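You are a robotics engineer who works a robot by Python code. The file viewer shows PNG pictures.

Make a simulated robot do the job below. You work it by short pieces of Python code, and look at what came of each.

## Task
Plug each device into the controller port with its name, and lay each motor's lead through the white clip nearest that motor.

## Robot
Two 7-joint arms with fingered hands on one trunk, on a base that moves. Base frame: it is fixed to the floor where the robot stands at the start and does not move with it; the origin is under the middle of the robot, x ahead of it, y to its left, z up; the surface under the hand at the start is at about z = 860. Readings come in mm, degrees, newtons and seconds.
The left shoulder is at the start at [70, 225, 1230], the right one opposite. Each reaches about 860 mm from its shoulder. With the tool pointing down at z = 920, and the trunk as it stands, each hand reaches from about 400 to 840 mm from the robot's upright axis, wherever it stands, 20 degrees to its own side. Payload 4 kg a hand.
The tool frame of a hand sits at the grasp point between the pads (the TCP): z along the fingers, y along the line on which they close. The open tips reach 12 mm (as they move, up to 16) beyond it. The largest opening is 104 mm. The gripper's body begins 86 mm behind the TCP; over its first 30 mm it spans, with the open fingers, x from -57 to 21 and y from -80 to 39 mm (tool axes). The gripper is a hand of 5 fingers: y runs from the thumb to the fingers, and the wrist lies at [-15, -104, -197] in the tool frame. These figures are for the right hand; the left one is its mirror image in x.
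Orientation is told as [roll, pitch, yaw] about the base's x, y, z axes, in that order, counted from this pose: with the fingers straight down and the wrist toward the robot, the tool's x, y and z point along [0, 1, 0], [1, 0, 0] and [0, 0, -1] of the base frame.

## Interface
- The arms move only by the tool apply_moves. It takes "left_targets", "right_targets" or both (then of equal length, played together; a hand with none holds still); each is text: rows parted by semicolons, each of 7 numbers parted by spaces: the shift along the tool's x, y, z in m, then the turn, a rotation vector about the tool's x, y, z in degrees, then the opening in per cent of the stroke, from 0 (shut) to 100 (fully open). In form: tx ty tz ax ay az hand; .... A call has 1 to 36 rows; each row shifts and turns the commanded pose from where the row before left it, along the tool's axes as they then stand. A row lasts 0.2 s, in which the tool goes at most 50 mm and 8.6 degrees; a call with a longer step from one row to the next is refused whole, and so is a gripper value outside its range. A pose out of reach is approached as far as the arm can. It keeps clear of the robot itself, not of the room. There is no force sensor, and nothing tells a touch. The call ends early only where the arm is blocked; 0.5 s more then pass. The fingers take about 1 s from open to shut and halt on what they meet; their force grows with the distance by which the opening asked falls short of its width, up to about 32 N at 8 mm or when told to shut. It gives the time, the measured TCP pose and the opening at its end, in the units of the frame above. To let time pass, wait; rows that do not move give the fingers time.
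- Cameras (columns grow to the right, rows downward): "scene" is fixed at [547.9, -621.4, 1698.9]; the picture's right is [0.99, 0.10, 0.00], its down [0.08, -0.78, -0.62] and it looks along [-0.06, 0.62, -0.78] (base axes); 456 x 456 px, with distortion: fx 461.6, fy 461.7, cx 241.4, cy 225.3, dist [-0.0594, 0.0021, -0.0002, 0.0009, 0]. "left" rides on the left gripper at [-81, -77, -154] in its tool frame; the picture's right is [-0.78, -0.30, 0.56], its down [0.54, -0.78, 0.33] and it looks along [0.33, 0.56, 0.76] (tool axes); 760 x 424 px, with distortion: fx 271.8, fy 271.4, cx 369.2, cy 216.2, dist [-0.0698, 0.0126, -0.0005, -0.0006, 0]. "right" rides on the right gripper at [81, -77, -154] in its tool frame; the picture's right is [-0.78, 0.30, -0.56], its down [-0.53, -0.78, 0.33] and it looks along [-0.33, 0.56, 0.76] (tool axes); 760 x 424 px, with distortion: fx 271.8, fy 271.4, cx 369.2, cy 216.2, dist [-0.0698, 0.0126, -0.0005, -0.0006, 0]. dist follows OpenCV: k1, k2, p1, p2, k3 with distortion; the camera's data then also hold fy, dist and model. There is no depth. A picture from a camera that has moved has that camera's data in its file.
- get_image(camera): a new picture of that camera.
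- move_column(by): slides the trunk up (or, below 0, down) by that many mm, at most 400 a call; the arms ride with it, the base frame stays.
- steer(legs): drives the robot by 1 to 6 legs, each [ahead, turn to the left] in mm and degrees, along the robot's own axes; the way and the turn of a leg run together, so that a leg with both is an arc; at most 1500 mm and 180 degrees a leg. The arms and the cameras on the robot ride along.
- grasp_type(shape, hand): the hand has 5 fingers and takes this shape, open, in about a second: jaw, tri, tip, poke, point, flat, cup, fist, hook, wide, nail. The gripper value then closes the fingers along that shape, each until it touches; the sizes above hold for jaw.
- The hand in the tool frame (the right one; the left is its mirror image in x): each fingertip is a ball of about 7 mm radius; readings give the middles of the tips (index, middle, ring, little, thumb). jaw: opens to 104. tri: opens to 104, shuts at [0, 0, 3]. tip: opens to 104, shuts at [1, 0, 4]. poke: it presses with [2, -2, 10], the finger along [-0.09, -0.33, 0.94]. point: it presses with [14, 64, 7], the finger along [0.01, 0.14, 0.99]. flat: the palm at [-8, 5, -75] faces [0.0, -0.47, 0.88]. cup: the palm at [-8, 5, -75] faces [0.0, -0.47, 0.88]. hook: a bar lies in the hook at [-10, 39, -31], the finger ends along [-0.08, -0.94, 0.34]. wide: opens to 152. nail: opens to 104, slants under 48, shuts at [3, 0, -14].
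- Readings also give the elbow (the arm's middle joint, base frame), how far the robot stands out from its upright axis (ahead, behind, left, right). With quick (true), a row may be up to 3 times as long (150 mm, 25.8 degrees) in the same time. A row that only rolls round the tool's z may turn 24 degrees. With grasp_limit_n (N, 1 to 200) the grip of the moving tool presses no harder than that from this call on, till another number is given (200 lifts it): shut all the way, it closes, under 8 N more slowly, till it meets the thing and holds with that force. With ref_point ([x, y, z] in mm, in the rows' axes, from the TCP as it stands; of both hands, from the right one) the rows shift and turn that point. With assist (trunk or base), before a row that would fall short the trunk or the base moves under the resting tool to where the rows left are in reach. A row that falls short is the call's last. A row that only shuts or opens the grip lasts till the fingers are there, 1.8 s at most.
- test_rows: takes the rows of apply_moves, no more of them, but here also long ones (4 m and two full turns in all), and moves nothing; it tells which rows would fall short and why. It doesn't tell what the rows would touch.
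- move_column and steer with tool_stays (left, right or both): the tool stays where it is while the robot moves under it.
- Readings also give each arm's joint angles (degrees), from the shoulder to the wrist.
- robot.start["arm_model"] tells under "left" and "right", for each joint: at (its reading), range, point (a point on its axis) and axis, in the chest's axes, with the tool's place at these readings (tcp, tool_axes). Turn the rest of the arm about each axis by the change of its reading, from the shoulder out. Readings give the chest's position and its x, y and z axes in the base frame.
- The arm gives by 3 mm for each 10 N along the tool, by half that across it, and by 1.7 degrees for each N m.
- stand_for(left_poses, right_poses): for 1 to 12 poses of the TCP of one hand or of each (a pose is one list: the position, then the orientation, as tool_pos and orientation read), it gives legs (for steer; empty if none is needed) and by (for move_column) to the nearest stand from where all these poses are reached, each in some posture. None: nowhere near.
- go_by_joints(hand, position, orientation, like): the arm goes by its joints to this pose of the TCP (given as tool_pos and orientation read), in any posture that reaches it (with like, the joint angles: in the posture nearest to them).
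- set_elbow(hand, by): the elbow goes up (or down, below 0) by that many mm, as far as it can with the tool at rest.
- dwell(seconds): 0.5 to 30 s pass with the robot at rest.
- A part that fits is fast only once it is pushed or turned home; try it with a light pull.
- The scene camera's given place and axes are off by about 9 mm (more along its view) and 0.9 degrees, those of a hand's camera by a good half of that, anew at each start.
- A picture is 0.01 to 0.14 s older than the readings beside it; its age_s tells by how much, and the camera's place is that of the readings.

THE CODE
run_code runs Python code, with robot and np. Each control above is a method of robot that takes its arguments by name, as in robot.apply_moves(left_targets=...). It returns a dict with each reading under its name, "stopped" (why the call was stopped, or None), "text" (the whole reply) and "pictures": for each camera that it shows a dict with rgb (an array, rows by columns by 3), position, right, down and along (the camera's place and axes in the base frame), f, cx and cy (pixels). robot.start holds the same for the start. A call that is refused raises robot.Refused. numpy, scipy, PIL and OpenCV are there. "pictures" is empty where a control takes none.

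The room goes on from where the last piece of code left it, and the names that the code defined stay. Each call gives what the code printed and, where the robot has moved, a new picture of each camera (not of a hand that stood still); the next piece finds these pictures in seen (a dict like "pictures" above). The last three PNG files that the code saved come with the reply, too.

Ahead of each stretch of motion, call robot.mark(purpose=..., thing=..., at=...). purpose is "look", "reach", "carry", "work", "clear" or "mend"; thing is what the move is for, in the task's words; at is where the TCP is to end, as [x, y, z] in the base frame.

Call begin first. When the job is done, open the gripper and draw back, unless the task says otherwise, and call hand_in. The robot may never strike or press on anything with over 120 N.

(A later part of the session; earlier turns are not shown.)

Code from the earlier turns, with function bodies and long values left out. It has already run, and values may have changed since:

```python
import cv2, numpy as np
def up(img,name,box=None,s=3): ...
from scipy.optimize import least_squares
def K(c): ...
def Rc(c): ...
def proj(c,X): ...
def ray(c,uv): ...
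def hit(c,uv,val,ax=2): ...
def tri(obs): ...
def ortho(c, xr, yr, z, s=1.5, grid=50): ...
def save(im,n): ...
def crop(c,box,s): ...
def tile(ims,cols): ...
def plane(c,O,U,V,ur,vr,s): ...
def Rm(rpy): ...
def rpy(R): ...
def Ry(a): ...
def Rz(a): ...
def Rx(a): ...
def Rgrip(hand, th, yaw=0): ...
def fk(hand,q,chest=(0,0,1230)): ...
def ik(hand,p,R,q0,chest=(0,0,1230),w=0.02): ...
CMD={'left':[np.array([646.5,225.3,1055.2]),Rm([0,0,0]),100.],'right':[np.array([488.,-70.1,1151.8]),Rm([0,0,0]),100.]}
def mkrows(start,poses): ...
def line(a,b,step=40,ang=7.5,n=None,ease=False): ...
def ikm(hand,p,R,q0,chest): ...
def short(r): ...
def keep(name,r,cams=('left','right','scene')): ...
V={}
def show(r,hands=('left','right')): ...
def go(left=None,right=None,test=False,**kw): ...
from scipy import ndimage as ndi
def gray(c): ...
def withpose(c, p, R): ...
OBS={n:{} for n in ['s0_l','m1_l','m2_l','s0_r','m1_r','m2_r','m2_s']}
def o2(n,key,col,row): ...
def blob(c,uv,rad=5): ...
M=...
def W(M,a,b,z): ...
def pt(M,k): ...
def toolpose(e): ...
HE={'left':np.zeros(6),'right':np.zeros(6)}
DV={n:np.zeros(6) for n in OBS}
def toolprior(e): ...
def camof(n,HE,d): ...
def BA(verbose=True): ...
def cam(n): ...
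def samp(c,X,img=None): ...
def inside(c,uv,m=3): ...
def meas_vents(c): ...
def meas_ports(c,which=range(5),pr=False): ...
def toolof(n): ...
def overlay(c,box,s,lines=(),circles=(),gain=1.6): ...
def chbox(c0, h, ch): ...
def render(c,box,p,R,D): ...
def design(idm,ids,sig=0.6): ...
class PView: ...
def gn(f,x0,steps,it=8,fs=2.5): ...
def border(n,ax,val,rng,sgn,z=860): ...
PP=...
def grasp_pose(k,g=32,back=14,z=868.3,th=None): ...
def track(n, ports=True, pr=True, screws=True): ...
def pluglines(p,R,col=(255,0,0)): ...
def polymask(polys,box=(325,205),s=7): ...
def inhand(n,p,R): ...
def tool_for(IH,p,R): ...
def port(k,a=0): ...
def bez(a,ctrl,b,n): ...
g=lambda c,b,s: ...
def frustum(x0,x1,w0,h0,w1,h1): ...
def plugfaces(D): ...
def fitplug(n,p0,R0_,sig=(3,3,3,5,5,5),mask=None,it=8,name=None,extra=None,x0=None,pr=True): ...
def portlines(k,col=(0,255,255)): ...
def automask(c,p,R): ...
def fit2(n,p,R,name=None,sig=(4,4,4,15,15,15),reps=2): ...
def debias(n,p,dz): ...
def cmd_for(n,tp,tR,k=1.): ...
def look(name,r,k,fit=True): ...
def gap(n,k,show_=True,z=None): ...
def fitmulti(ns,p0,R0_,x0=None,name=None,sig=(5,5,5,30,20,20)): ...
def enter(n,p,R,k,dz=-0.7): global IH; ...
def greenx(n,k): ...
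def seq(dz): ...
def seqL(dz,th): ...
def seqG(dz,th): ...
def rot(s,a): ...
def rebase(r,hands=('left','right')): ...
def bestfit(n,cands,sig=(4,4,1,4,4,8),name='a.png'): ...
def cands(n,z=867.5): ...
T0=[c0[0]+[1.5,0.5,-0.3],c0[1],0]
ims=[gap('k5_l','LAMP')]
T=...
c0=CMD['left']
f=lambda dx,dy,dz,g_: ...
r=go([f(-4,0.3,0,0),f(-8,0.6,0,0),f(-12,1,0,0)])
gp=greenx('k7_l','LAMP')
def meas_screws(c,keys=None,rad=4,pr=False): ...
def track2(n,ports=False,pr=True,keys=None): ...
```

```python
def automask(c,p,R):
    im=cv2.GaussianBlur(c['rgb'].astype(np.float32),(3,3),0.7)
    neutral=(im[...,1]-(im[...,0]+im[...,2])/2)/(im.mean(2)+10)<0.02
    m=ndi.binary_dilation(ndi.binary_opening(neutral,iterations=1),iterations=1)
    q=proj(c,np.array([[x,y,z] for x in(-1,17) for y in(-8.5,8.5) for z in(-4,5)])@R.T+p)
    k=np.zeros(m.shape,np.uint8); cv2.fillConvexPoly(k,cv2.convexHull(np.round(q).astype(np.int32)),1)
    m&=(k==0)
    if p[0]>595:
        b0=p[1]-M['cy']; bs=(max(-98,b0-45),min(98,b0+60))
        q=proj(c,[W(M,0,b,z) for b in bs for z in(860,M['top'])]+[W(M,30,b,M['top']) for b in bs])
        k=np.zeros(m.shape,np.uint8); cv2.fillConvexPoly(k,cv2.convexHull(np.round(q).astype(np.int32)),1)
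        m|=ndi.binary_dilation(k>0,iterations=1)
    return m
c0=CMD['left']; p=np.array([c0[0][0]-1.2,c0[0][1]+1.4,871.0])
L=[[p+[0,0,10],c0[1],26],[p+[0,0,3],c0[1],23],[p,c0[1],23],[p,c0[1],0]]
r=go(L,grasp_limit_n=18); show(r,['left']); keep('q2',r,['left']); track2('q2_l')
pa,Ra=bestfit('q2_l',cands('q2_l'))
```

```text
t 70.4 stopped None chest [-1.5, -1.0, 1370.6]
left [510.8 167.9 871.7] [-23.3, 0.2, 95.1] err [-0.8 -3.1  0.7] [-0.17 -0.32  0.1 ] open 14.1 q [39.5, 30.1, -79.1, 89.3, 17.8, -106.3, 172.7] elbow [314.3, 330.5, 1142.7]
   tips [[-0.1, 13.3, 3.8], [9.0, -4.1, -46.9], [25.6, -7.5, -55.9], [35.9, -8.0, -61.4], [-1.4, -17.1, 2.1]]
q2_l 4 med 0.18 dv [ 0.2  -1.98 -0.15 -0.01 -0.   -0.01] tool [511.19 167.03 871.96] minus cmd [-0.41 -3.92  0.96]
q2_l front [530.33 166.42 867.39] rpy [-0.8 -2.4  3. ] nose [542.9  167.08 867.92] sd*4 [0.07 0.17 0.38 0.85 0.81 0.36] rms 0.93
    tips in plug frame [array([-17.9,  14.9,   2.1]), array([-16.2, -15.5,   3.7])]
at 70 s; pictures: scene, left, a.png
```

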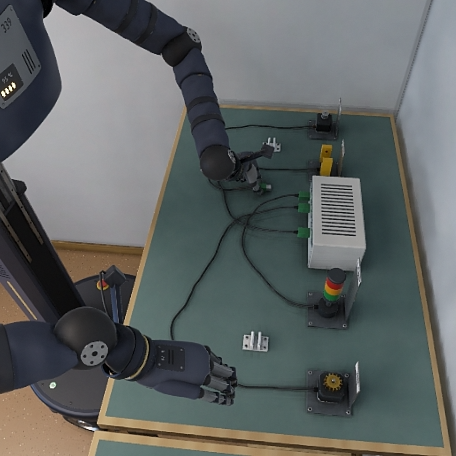

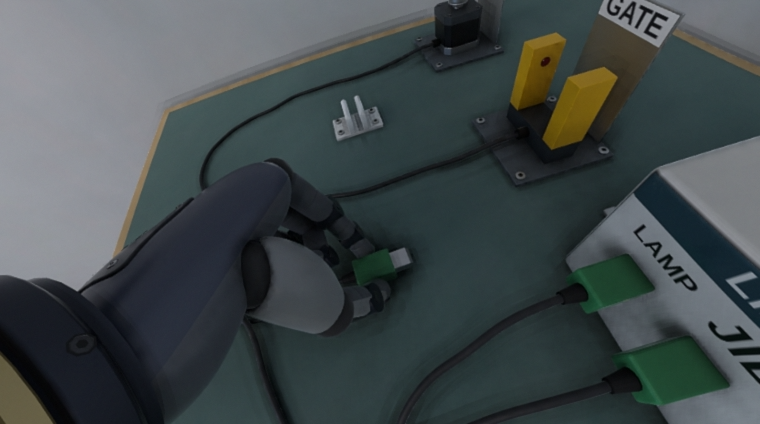

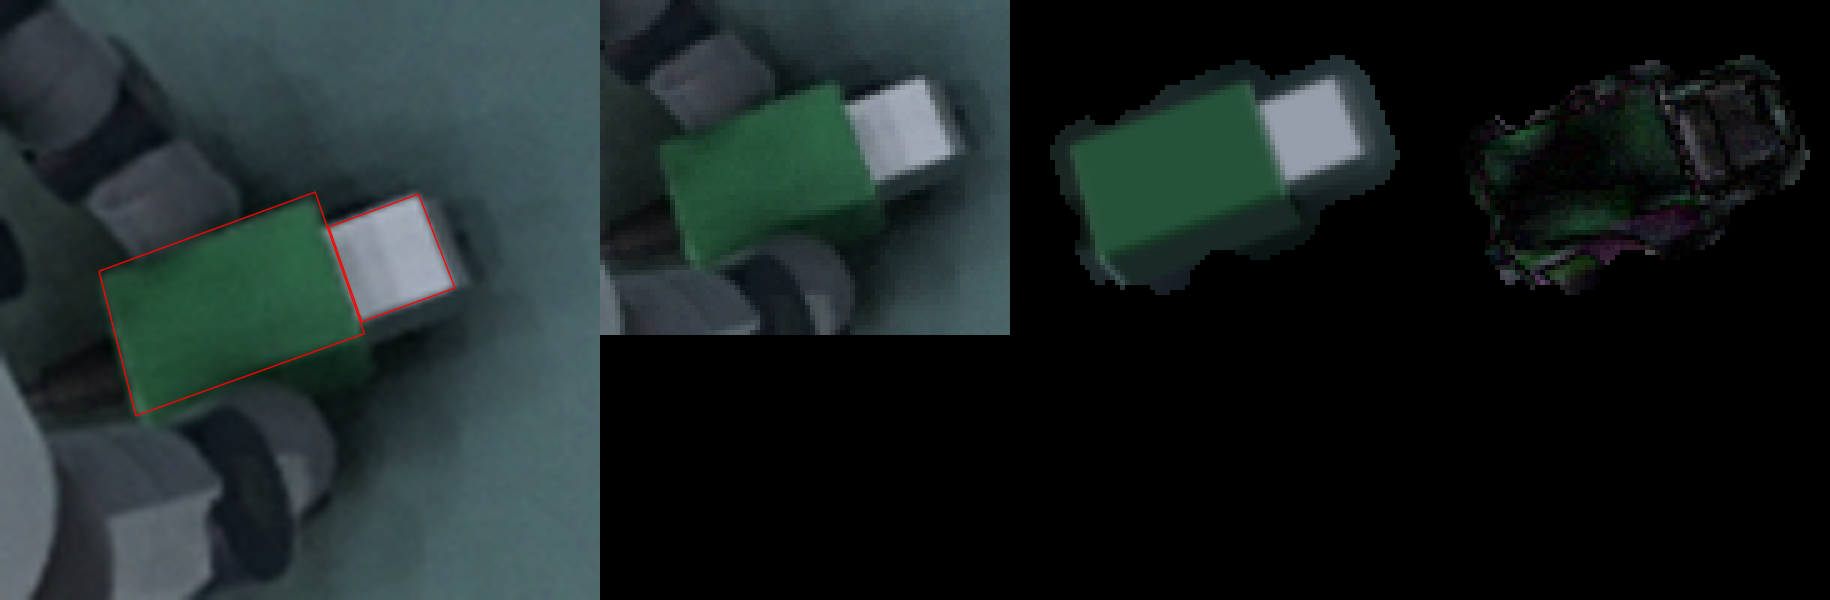

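```python
IH=inhand('q2_l',debias('q2_l',pa,866.5-pa[2]),Rz(3)); IH=(IH[0]+[0,1,0],IH[1]); print(IH[0].round(2))
tp,tR=tool_for(IH,port('GATE',-18),Rz(M['yaw']+1.5)); tp=tp+[0,0.8,1.0]
T=[tp,tR,0]; a=CMD['left']
A0=[a[0]+[0,0,3.5],a[1],0]; A1=[a[0]+[3,0,16],a[1],0]; B1=[tp+[-22,0,3],tR,0]
L=[A0,A0,A1]+bez(A1,[a[0]+[25,-10,65],tp+[-70,10,25]],B1,10)+line(B1,T,n=2)
t=go(L+[[tp+[31,0,0],tR,0]],test=True); print(tp,rpy(tR),short(t)); print([x[0].round() for x in L])
if 'every row' in t['text']:
    robot.mark(purpose='carry',thing="gate's plug (GATE)",at=[float(v) for v in tp+[18,0,0]])
    r=go(L[:4]); pc,Rc_=None,None; print(r['left_opening'],r['left_fingertips'])
    if 4<r['left_opening']<13.5:
        r=go(L[4:],grasp_limit_n=16); pc,Rc_=look('q3',r,'GATE'); save(gap('q3_l','GATE'),'b.png')
```

```text
[-15.3   -0.92  12.55]
[596.89773016 -31.6015169  911.07422753] [-23.30185341   0.20530125  93.70138889] every row is in reach
[array([512., 171., 874.]), array([512., 171., 874.]), array([515., 171., 887.]), array([520., 163., 900.]), array([525., 146., 911.]), array([528., 123., 919.]), array([532.,  98., 924.]), array([535.,  70., 927.]), array([539.,  43., 928.]), array([544.,  17., 927.]), array([552.,  -6., 925.]), array([562., -24., 920.]), array([575., -32., 914.]), array([586., -32., 913.]), array([597., -32., 911.])]
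16.0 [[-0.1, 13.3, 3.8], [7.4, -3.2, -57.6], [24.6, -5.7, -63.9], [35.7, -7.1, -69.3], [-1.6, -14.7, 2.1]]
at 72 s; pictures: scene, left
```

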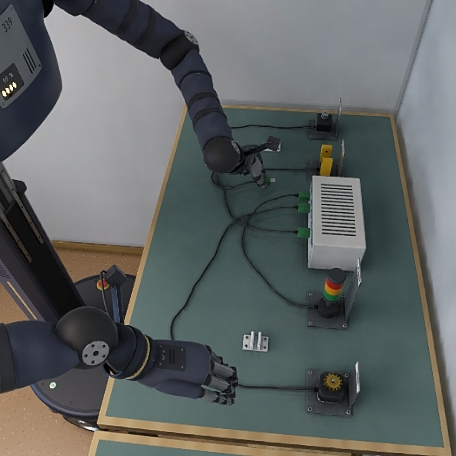

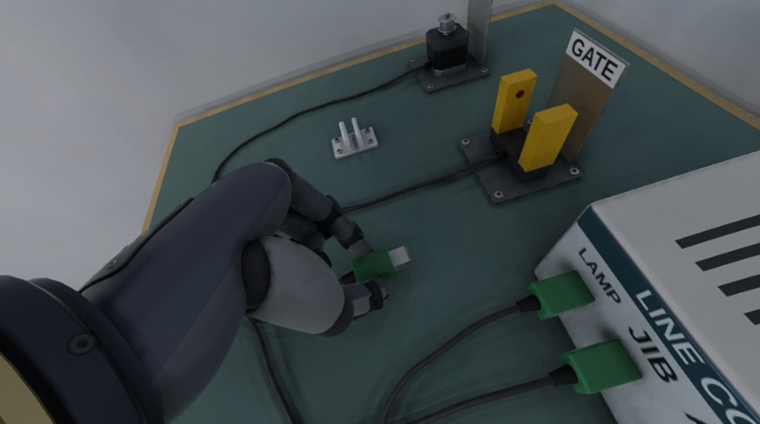

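```python
show(r,['left']); keep('q3',r,['left']); track2('q3_l')
tp_,tR_=toolof('q3_l'); print('pred',(tp_+tR_@IH[0]).round(2))
pc,Rc_=fit2('q3_l',tp_+tR_@IH[0],tR_@IH[1],name='a.png')
save(tile([g(V[n]['c'],(335,225,420,310),7) for n in('q3_l','k3_l','j8_l','j2_l')],2),'b.png')
```

```text
t 71.7 stopped None chest [-0.1, -0.7, 1370.6]
left [520.  163.8 899.5] [-23.0, 0.0, 95.2] err [-0.3  0.6 -0.7] [0.01 0.02 0.29] open 16.0 q [37.2, 29.2, -71.4, 91.7, 13.9, -111.0, 166.7] elbow [309.5, 326.0, 1135.7]
   tips [[-0.1, 13.3, 3.8], [7.4, -3.2, -57.6], [24.6, -5.7, -63.9], [35.7, -7.1, -69.3], [-1.6, -14.7, 2.1]]
q3_l 6 med 0.21 dv [ 0.78 -0.97 -0.73 -0.2  -0.02  0.04] tool [520.67 162.23 899.52] minus cmd [ 0.37 -1.   -0.64]
pred [539.67 163.03 893.95]
q3_l front [539.7  162.14 896.32] rpy [-3.7 -2.8  4.4] nose [552.25 163.09 896.93] sd*4 [0.08 0.27 0.58 1.23 0.93 0.47] rms 0.756
    tips in plug frame [array([-17.6,  14.8,   1.5]), array([-16.3, -13.3,   1.9])]
at 72 s; pictures: a.png, b.png
```

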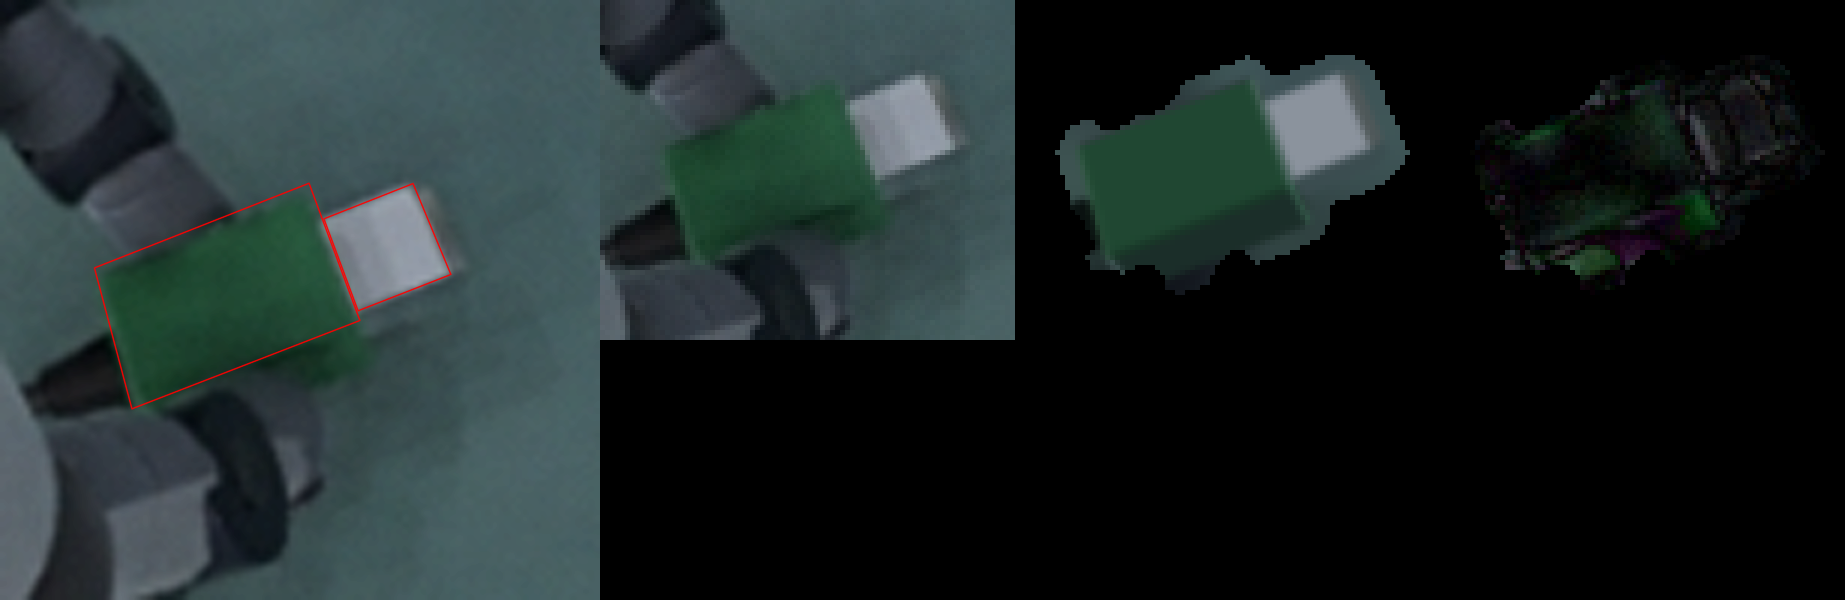

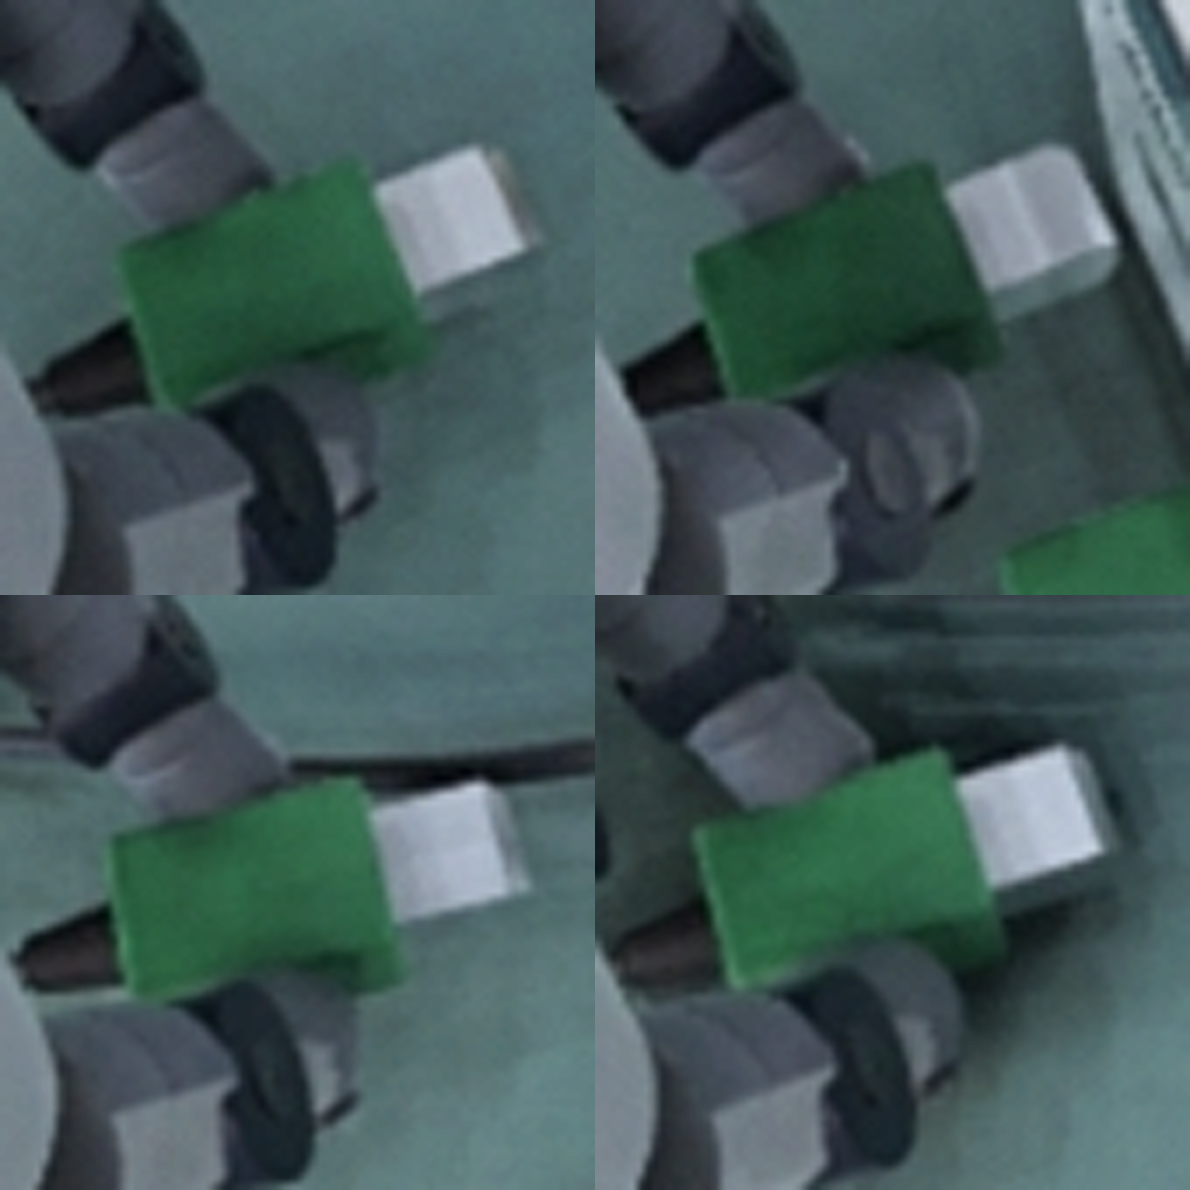

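```python
r=go(L[4:],grasp_limit_n=17); pc,Rc_=look('q4',r,'GATE'); save(gap('q4_l','GATE'),'b.png')
```

```text
t 74.6 stopped None chest [-0.3, -1.0, 1371.1]
left [594.  -33.5 908.4] [-23.2, 0.3, 93.7] err [-2.9 -1.9 -2.7] [-0.1  0.1 -0. ] open 16.6 q [53.1, -7.7, -77.9, 43.3, 19.1, -101.3, 163.9] elbow [352.4, 111.5, 1179.7]
   tips [[-1.1, 11.7, 2.7], [8.0, -2.2, -58.6], [24.8, -3.7, -65.8], [37.2, -4.3, -71.4], [0.2, -15.7, 2.0]]
q4_l 30 rms 0.04 dv [-0.63 -1.08 -0.08 -0.05  0.    0.04] tool [594.38 -33.77 909.76] minus cmd [-2.52 -2.17 -1.32] [-0.15  0.1   0.04]
predicted [613.41 -33.48 904.25] [-0.2  0.1  1.6] port [633.94 -32.08 904.61]
q4_l front [612.86 -34.93 905.84] rpy [-2.9 -0.4  1.6] nose [625.45 -34.57 905.93] sd*4 [0.06 0.19 0.44 0.91 0.85 0.39] rms 0.755
    tips in plug frame [array([-16.8,  13.3,   2.6]), array([-17.2, -14.1,   1.5])]
q4_l green from 590.0 to 611.8 gap 22.1
at 75 s; pictures: scene, left, a.png, b.png
```

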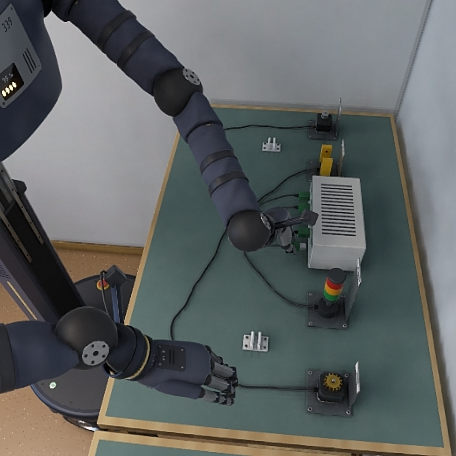

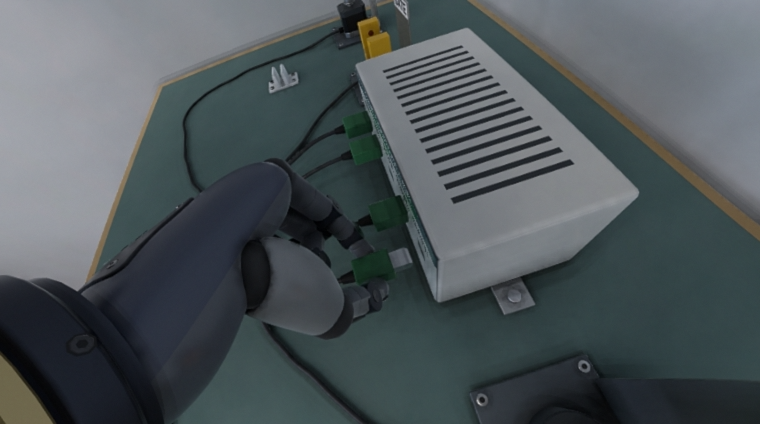

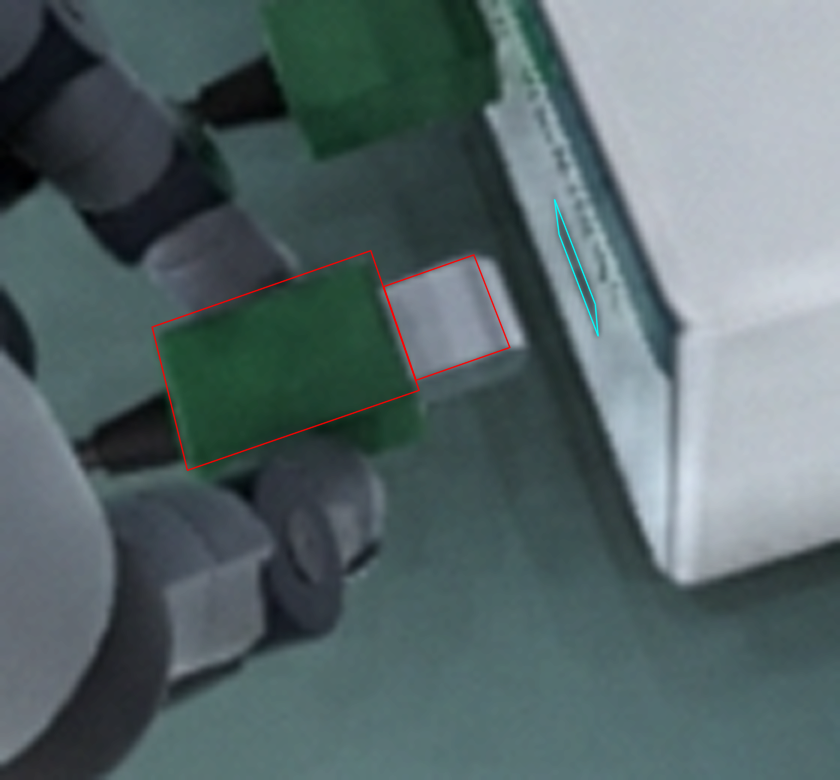

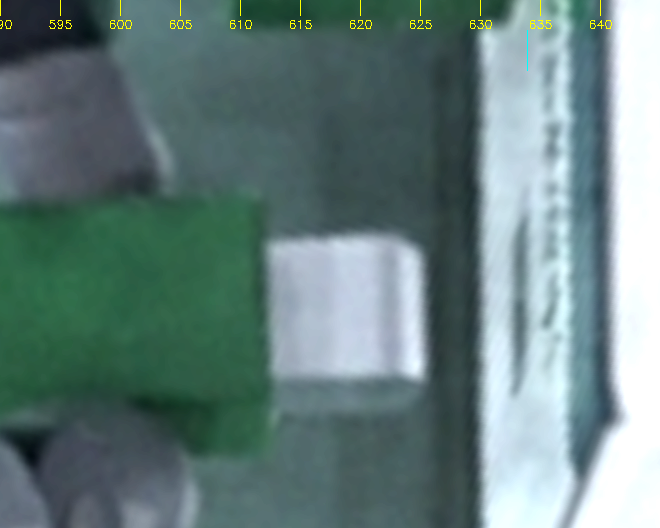

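```python
IH=inhand('q4_l',debias('q4_l',pc,-1.8),Rc_)
robot.mark(purpose='work',thing="gate's plug into the GATE port",at=[616.,-32.,910.])
c0=CMD['left']; T=[c0[0]+[6,2.0,0.5],c0[1],0]
r=go(line(c0,T,n=2)); pc,Rc_=look('q5',r,'GATE'); save(gap('q5_l','GATE'),'a.png')
```

```text
t 75.5 stopped None chest [-0.4, -0.4, 1371.1]
left [601.7 -31.1 910.5] [-23.3, 0.4, 93.8] err [-1.2 -1.5 -1.1] [-0.19 -0.01  0.1 ] open 16.9 q [53.7, -8.1, -77.6, 41.3, 19.1, -100.1, 162.9] elbow [352.6, 108.5, 1183.8]
   tips [[-1.1, 11.7, 2.7], [8.0, -2.2, -58.6], [24.8, -3.7, -65.8], [37.2, -4.3, -71.4], [0.2, -15.7, 2.0]]
q5_l 30 rms 0.04 dv [-0.47 -0.26 -0.71  0.02  0.07 -0.02] tool [602.17 -30.58 910.61] minus cmd [-0.73 -0.98 -0.96] [-0.18  0.06  0.08]
predicted [620.62 -30.97 904.91] [-2.9 -0.4  1.7] port [633.94 -32.08 904.61]
q5_l front [620.26 -30.77 904.45] rpy [-3.8 -2.6  1.1] nose [632.85 -30.53 905.03] sd*4 [0.12 0.37 0.84 1.37 1.23 0.53] rms 0.849
    tips in plug frame [array([-16.4,  12. ,   5.6]), array([-16.5, -15.4,   4.1])]
q5_l green from 593.5 to 619.6 gap 14.3
at 75 s; pictures: scene, left, a.png
```

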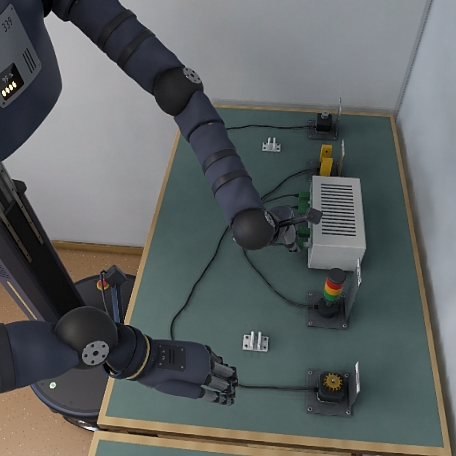

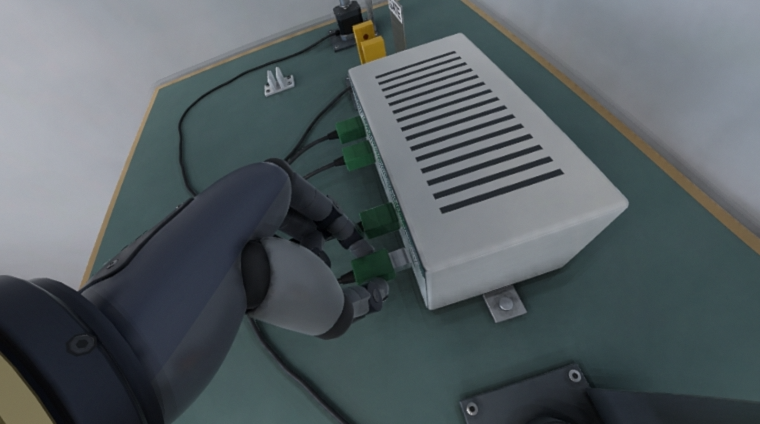

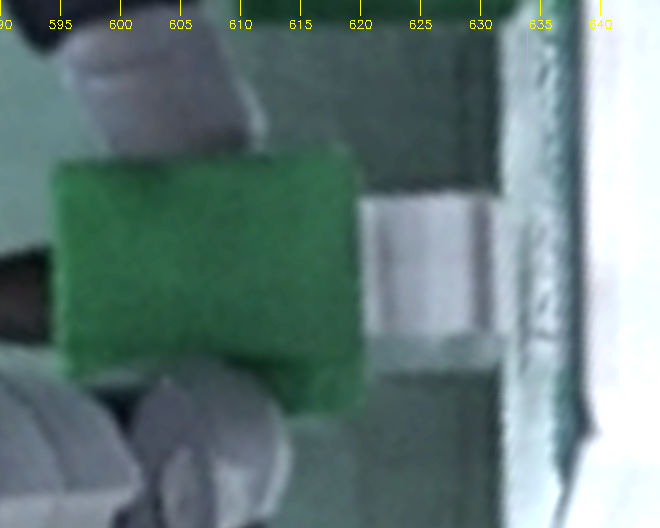

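```python
c0=CMD['left']; T0=[c0[0]+[0,-1.4,-0.1],c0[1],0]; T=[c0[0]+[6.5,-1.4,-0.1],c0[1],0]
r=go([T0]+line(T0,T,n=3)); look('q6',r,'GATE',fit=False); gp=greenx('q6_l','GATE'); print('gap',gp)
ims=[gap('q6_l','GATE')]
if gp<10.6:
    c0=CMD['left']; T=[c0[0]+[gp+8.5,-1.0,0],c0[1],0]
    r=go(line(c0,T,n=5),grasp_limit_n=24); look('q7',r,'GATE',fit=False); print('gap',greenx('q7_l','GATE')); ims.append(gap('q7_l','GATE'))
save(tile(ims,2),'a.png')
```

```text
t 76.7 stopped None chest [0.1, 0.3, 1370.9]
left [607.9 -30.  910.2] [-23.2, 0.3, 94.0] err [-1.5  1.  -1.3] [-0.1  0.1  0.3] open 16.7 q [54.3, -9.2, -77.4, 38.4, 19.1, -98.7, 162.0] elbow [353.6, 100.2, 1186.4]
   tips [[-0.9, 12.5, 2.2], [8.0, -2.2, -58.6], [24.8, -3.7, -65.8], [37.2, -4.3, -71.4], [0.1, -15.7, 2.0]]
q6_l 30 rms 0.04 dv [-0.64 -0.79  0.06 -0.02  0.02 -0.2 ] tool [607.87 -31.24 911.  ] minus cmd [-1.53 -0.24 -0.48] [-0.12  0.12  0.1 ]
predicted [626.32 -31.62 905.28] [-2.8 -0.4  1.7] port [633.94 -32.08 904.61]
gap 9.438920178246121
q6_l green from 598.2 to 624.5 gap 9.4
t 78.1 stopped None chest [-3.7, 0.1, 1370.8]
left [619.  -30.7 909.7] [-22.7, 0.2, 94.1] err [-8.3  1.3 -1.8] [-0.04  0.6   0.4 ] open 13.9 q [55.9, -13.1, -76.7, 28.9, 19.3, -94.2, 159.4] elbow [345.9, 78.2, 1199.3]
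   tips [[-1.3, 13.5, 3.9], [8.0, -2.2, -58.6], [24.8, -3.7, -65.8], [37.6, -4.3, -70.5], [2.3, -13.3, 2.1]]
q7_l 30 rms 0.04 dv [-2.71 -0.61 -0.1  -0.01 -0.09 -0.04] tool [618.99 -31.94 910.66] minus cmd [-8.34  0.06 -0.81] [-0.05  0.51  0.35]
predicted [637.4  -32.23 904.81] [-2.7  0.   1.9] port [633.94 -32.08 904.61]
gap 0.23892017824402956
q7_l green from 607.4 to 632.1 gap 1.8
at 78 s; pictures: scene, left, a.png
```

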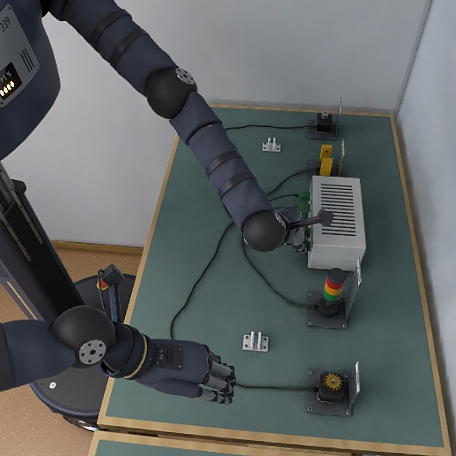

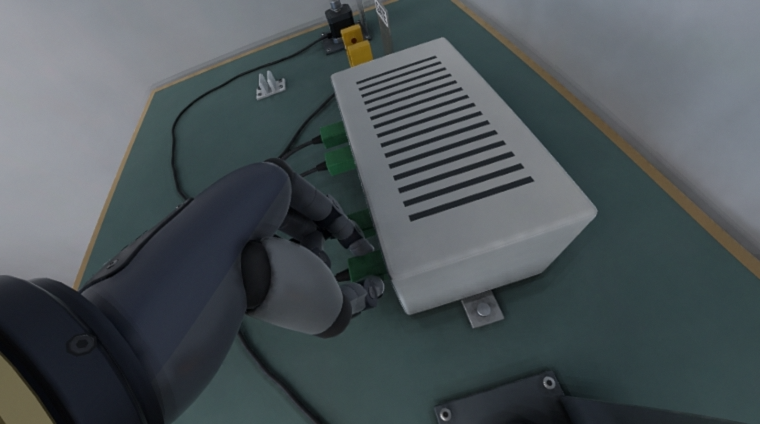

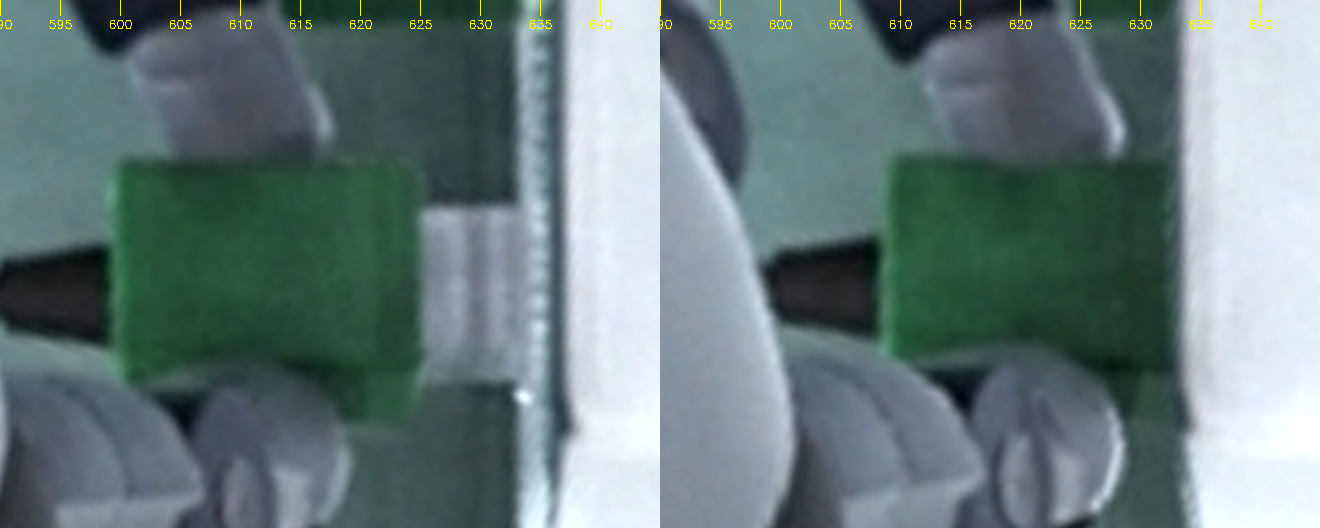

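```python
c0=CMD['left']; f=lambda dx,dy,dz,g_:[c0[0]+[dx,dy,dz],c0[1],g_]
r=go([f(-4,0.3,0,0),f(-8,0.5,0,0),f(-12,0.7,0,0)]); look('q8',r,'GATE',fit=False); gp=greenx('q8_l','GATE'); print('gap',gp)
if gp<1.1:
    robot.mark(purpose='clear',thing="gate's plug (GATE)",at=[590.,-30.,950.])
    r=go([f(-11,-1,0,21),f(-14,-1.5,9,21),f(-22,-1,25,24),f(-36,3,42,28)],grasp_limit_n=18)
    show(r,['left']); keep('q9',r,['left']); track('q9_l',ports=False)
    a=CMD['left']; Bp=[np.array([500,290,1000.]),Rm([0,0,25]),40]
    L=bez(a,[a[0]+[-40,60,50]],Bp,12); t=go(L,test=True); print(short(t))
    if 'every row' in t['text']:
        robot.mark(purpose='reach',thing="left motor's lead",at=[480.,380.,870.])
        r=go(L); show(r); keep('c0',r); track2('c0_l'); DV['c0_s']=DV['m2_s']; track2('c0_r')
        save(ortho(cam('c0_s'),(270,720),(-400,490),862,1.8),'a.png')
        save(np.clip(ortho(cam('c0_l'),(270,720),(-400,490),862,1.8)*1.5,0,255).astype(np.uint8),'b.png')
        save(ortho(cam('c0_r'),(270,720),(-400,490),862,1.8),'c.png')
```

```text
t 78.9 stopped None chest [1.4, -0.9, 1371.0]
left [616.9 -30.8 910.1] [-23.3, 0.3, 93.6] err [ 1.6  0.5 -1.4] [-0.09 -0.   -0.1 ] open 13.5 q [54.8, -10.5, -76.8, 35.1, 18.5, -97.0, 160.9] elbow [353.0, 95.3, 1191.8]
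   tips [[-1.4, 12.1, 3.7], [8.0, -2.2, -58.6], [24.8, -3.7, -65.8], [37.6, -4.3, -70.5], [-1.1, -13.4, 1.8]]
q8_l 30 rms 0.04 dv [ 0.62 -0.33 -0.29  0.    0.01  0.09] tool [616.31 -31.73 910.5 ] minus cmd [ 0.97 -0.43 -0.97] [-0.09  0.01 -0.01]
predicted [634.77 -32.14 904.82] [-2.8 -0.5  1.6] port [633.94 -32.08 904.61]
gap 0.03892017824398408
t 80.3 stopped None chest [0.1, 0.1, 1370.9]
left [591.9 -30.8 949.9] [-23.3, 0.3, 93.7] err [ 0.6 -1.8 -3.6] [-0.09 -0.   -0.  ] open 30.8 q [56.9, -3.2, -80.8, 54.0, 25.2, -108.1, 166.1] elbow [369.3, 131.3, 1198.1]
   tips [[0.4, 21.7, 4.1], [8.0, -4.3, -48.7], [24.9, -7.1, -58.7], [37.4, -7.3, -64.0], [-0.5, -22.9, 2.7]]
q9_l 30 rms 0.04 dv [ 0.31 -0.53 -1.13 -0.03 -0.    0.06] tool [591.9  -30.34 950.07] minus cmd [ 0.56 -1.34 -3.4 ] [-0.13 -0.01  0.06]
every row is in reach
STOPPED stopped in row 12 (left hand): the arm was blocked; the commanded pose is now the measured one
t 83.1 stopped stopped in row 12 (left hand): the arm was blocked; the commanded pose is now the measured one chest [-0.0, 0.1, 1370.7]
left [ 508.4  248.  1000.7] [-2.4, -1.6, 32.4] err [  8.4 -42.    0.7] [-1.34 -2.56  7.36] open 41.0 q [62.4, 65.3, -93.7, 121.7, 25.6, -81.8, 112.1] elbow [286.4, 481.4, 1296.7]
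   tips [[0.2, 28.3, 4.2], [9.1, -4.2, -47.1], [25.8, -7.2, -55.5], [36.3, -9.3, -62.2], [-0.2, -27.4, 3.4]]
right [ 441.  -382.  1010.5] [0.1, -0.1, 9.8] err [ 1.  -2.   0.5] [ 0.12 -0.08 -0.2 ] open 103.7 q [73.5, 73.1, -101.5, 112.1, -131.0, 35.1, -139.0] elbow [96.4, -557.0, 1335.3]
   tips [[6.7, 57.9, 3.2], [-11.2, 59.2, 4.2], [-27.3, 59.2, -0.8], [-42.9, 56.8, -19.3], [-0.7, -59.1, 1.8]]
c0_l 2 med 0.11 dv [ 2.25  2.21  1.6   0.02 -0.02 -0.  ] tool [ 507.53  264.49 1002.42] minus cmd [  7.53 -25.51   2.42]
c0_r 2 med 0.08 dv [ 0.11 -1.05 -0.2  -0.02 -0.   -0.01] tool [ 441.   -381.99 1010.37] minus cmd [ 1.   -1.99  0.37]
at 83 s; pictures: scene, right, left, a.png, b.png, c.png
```

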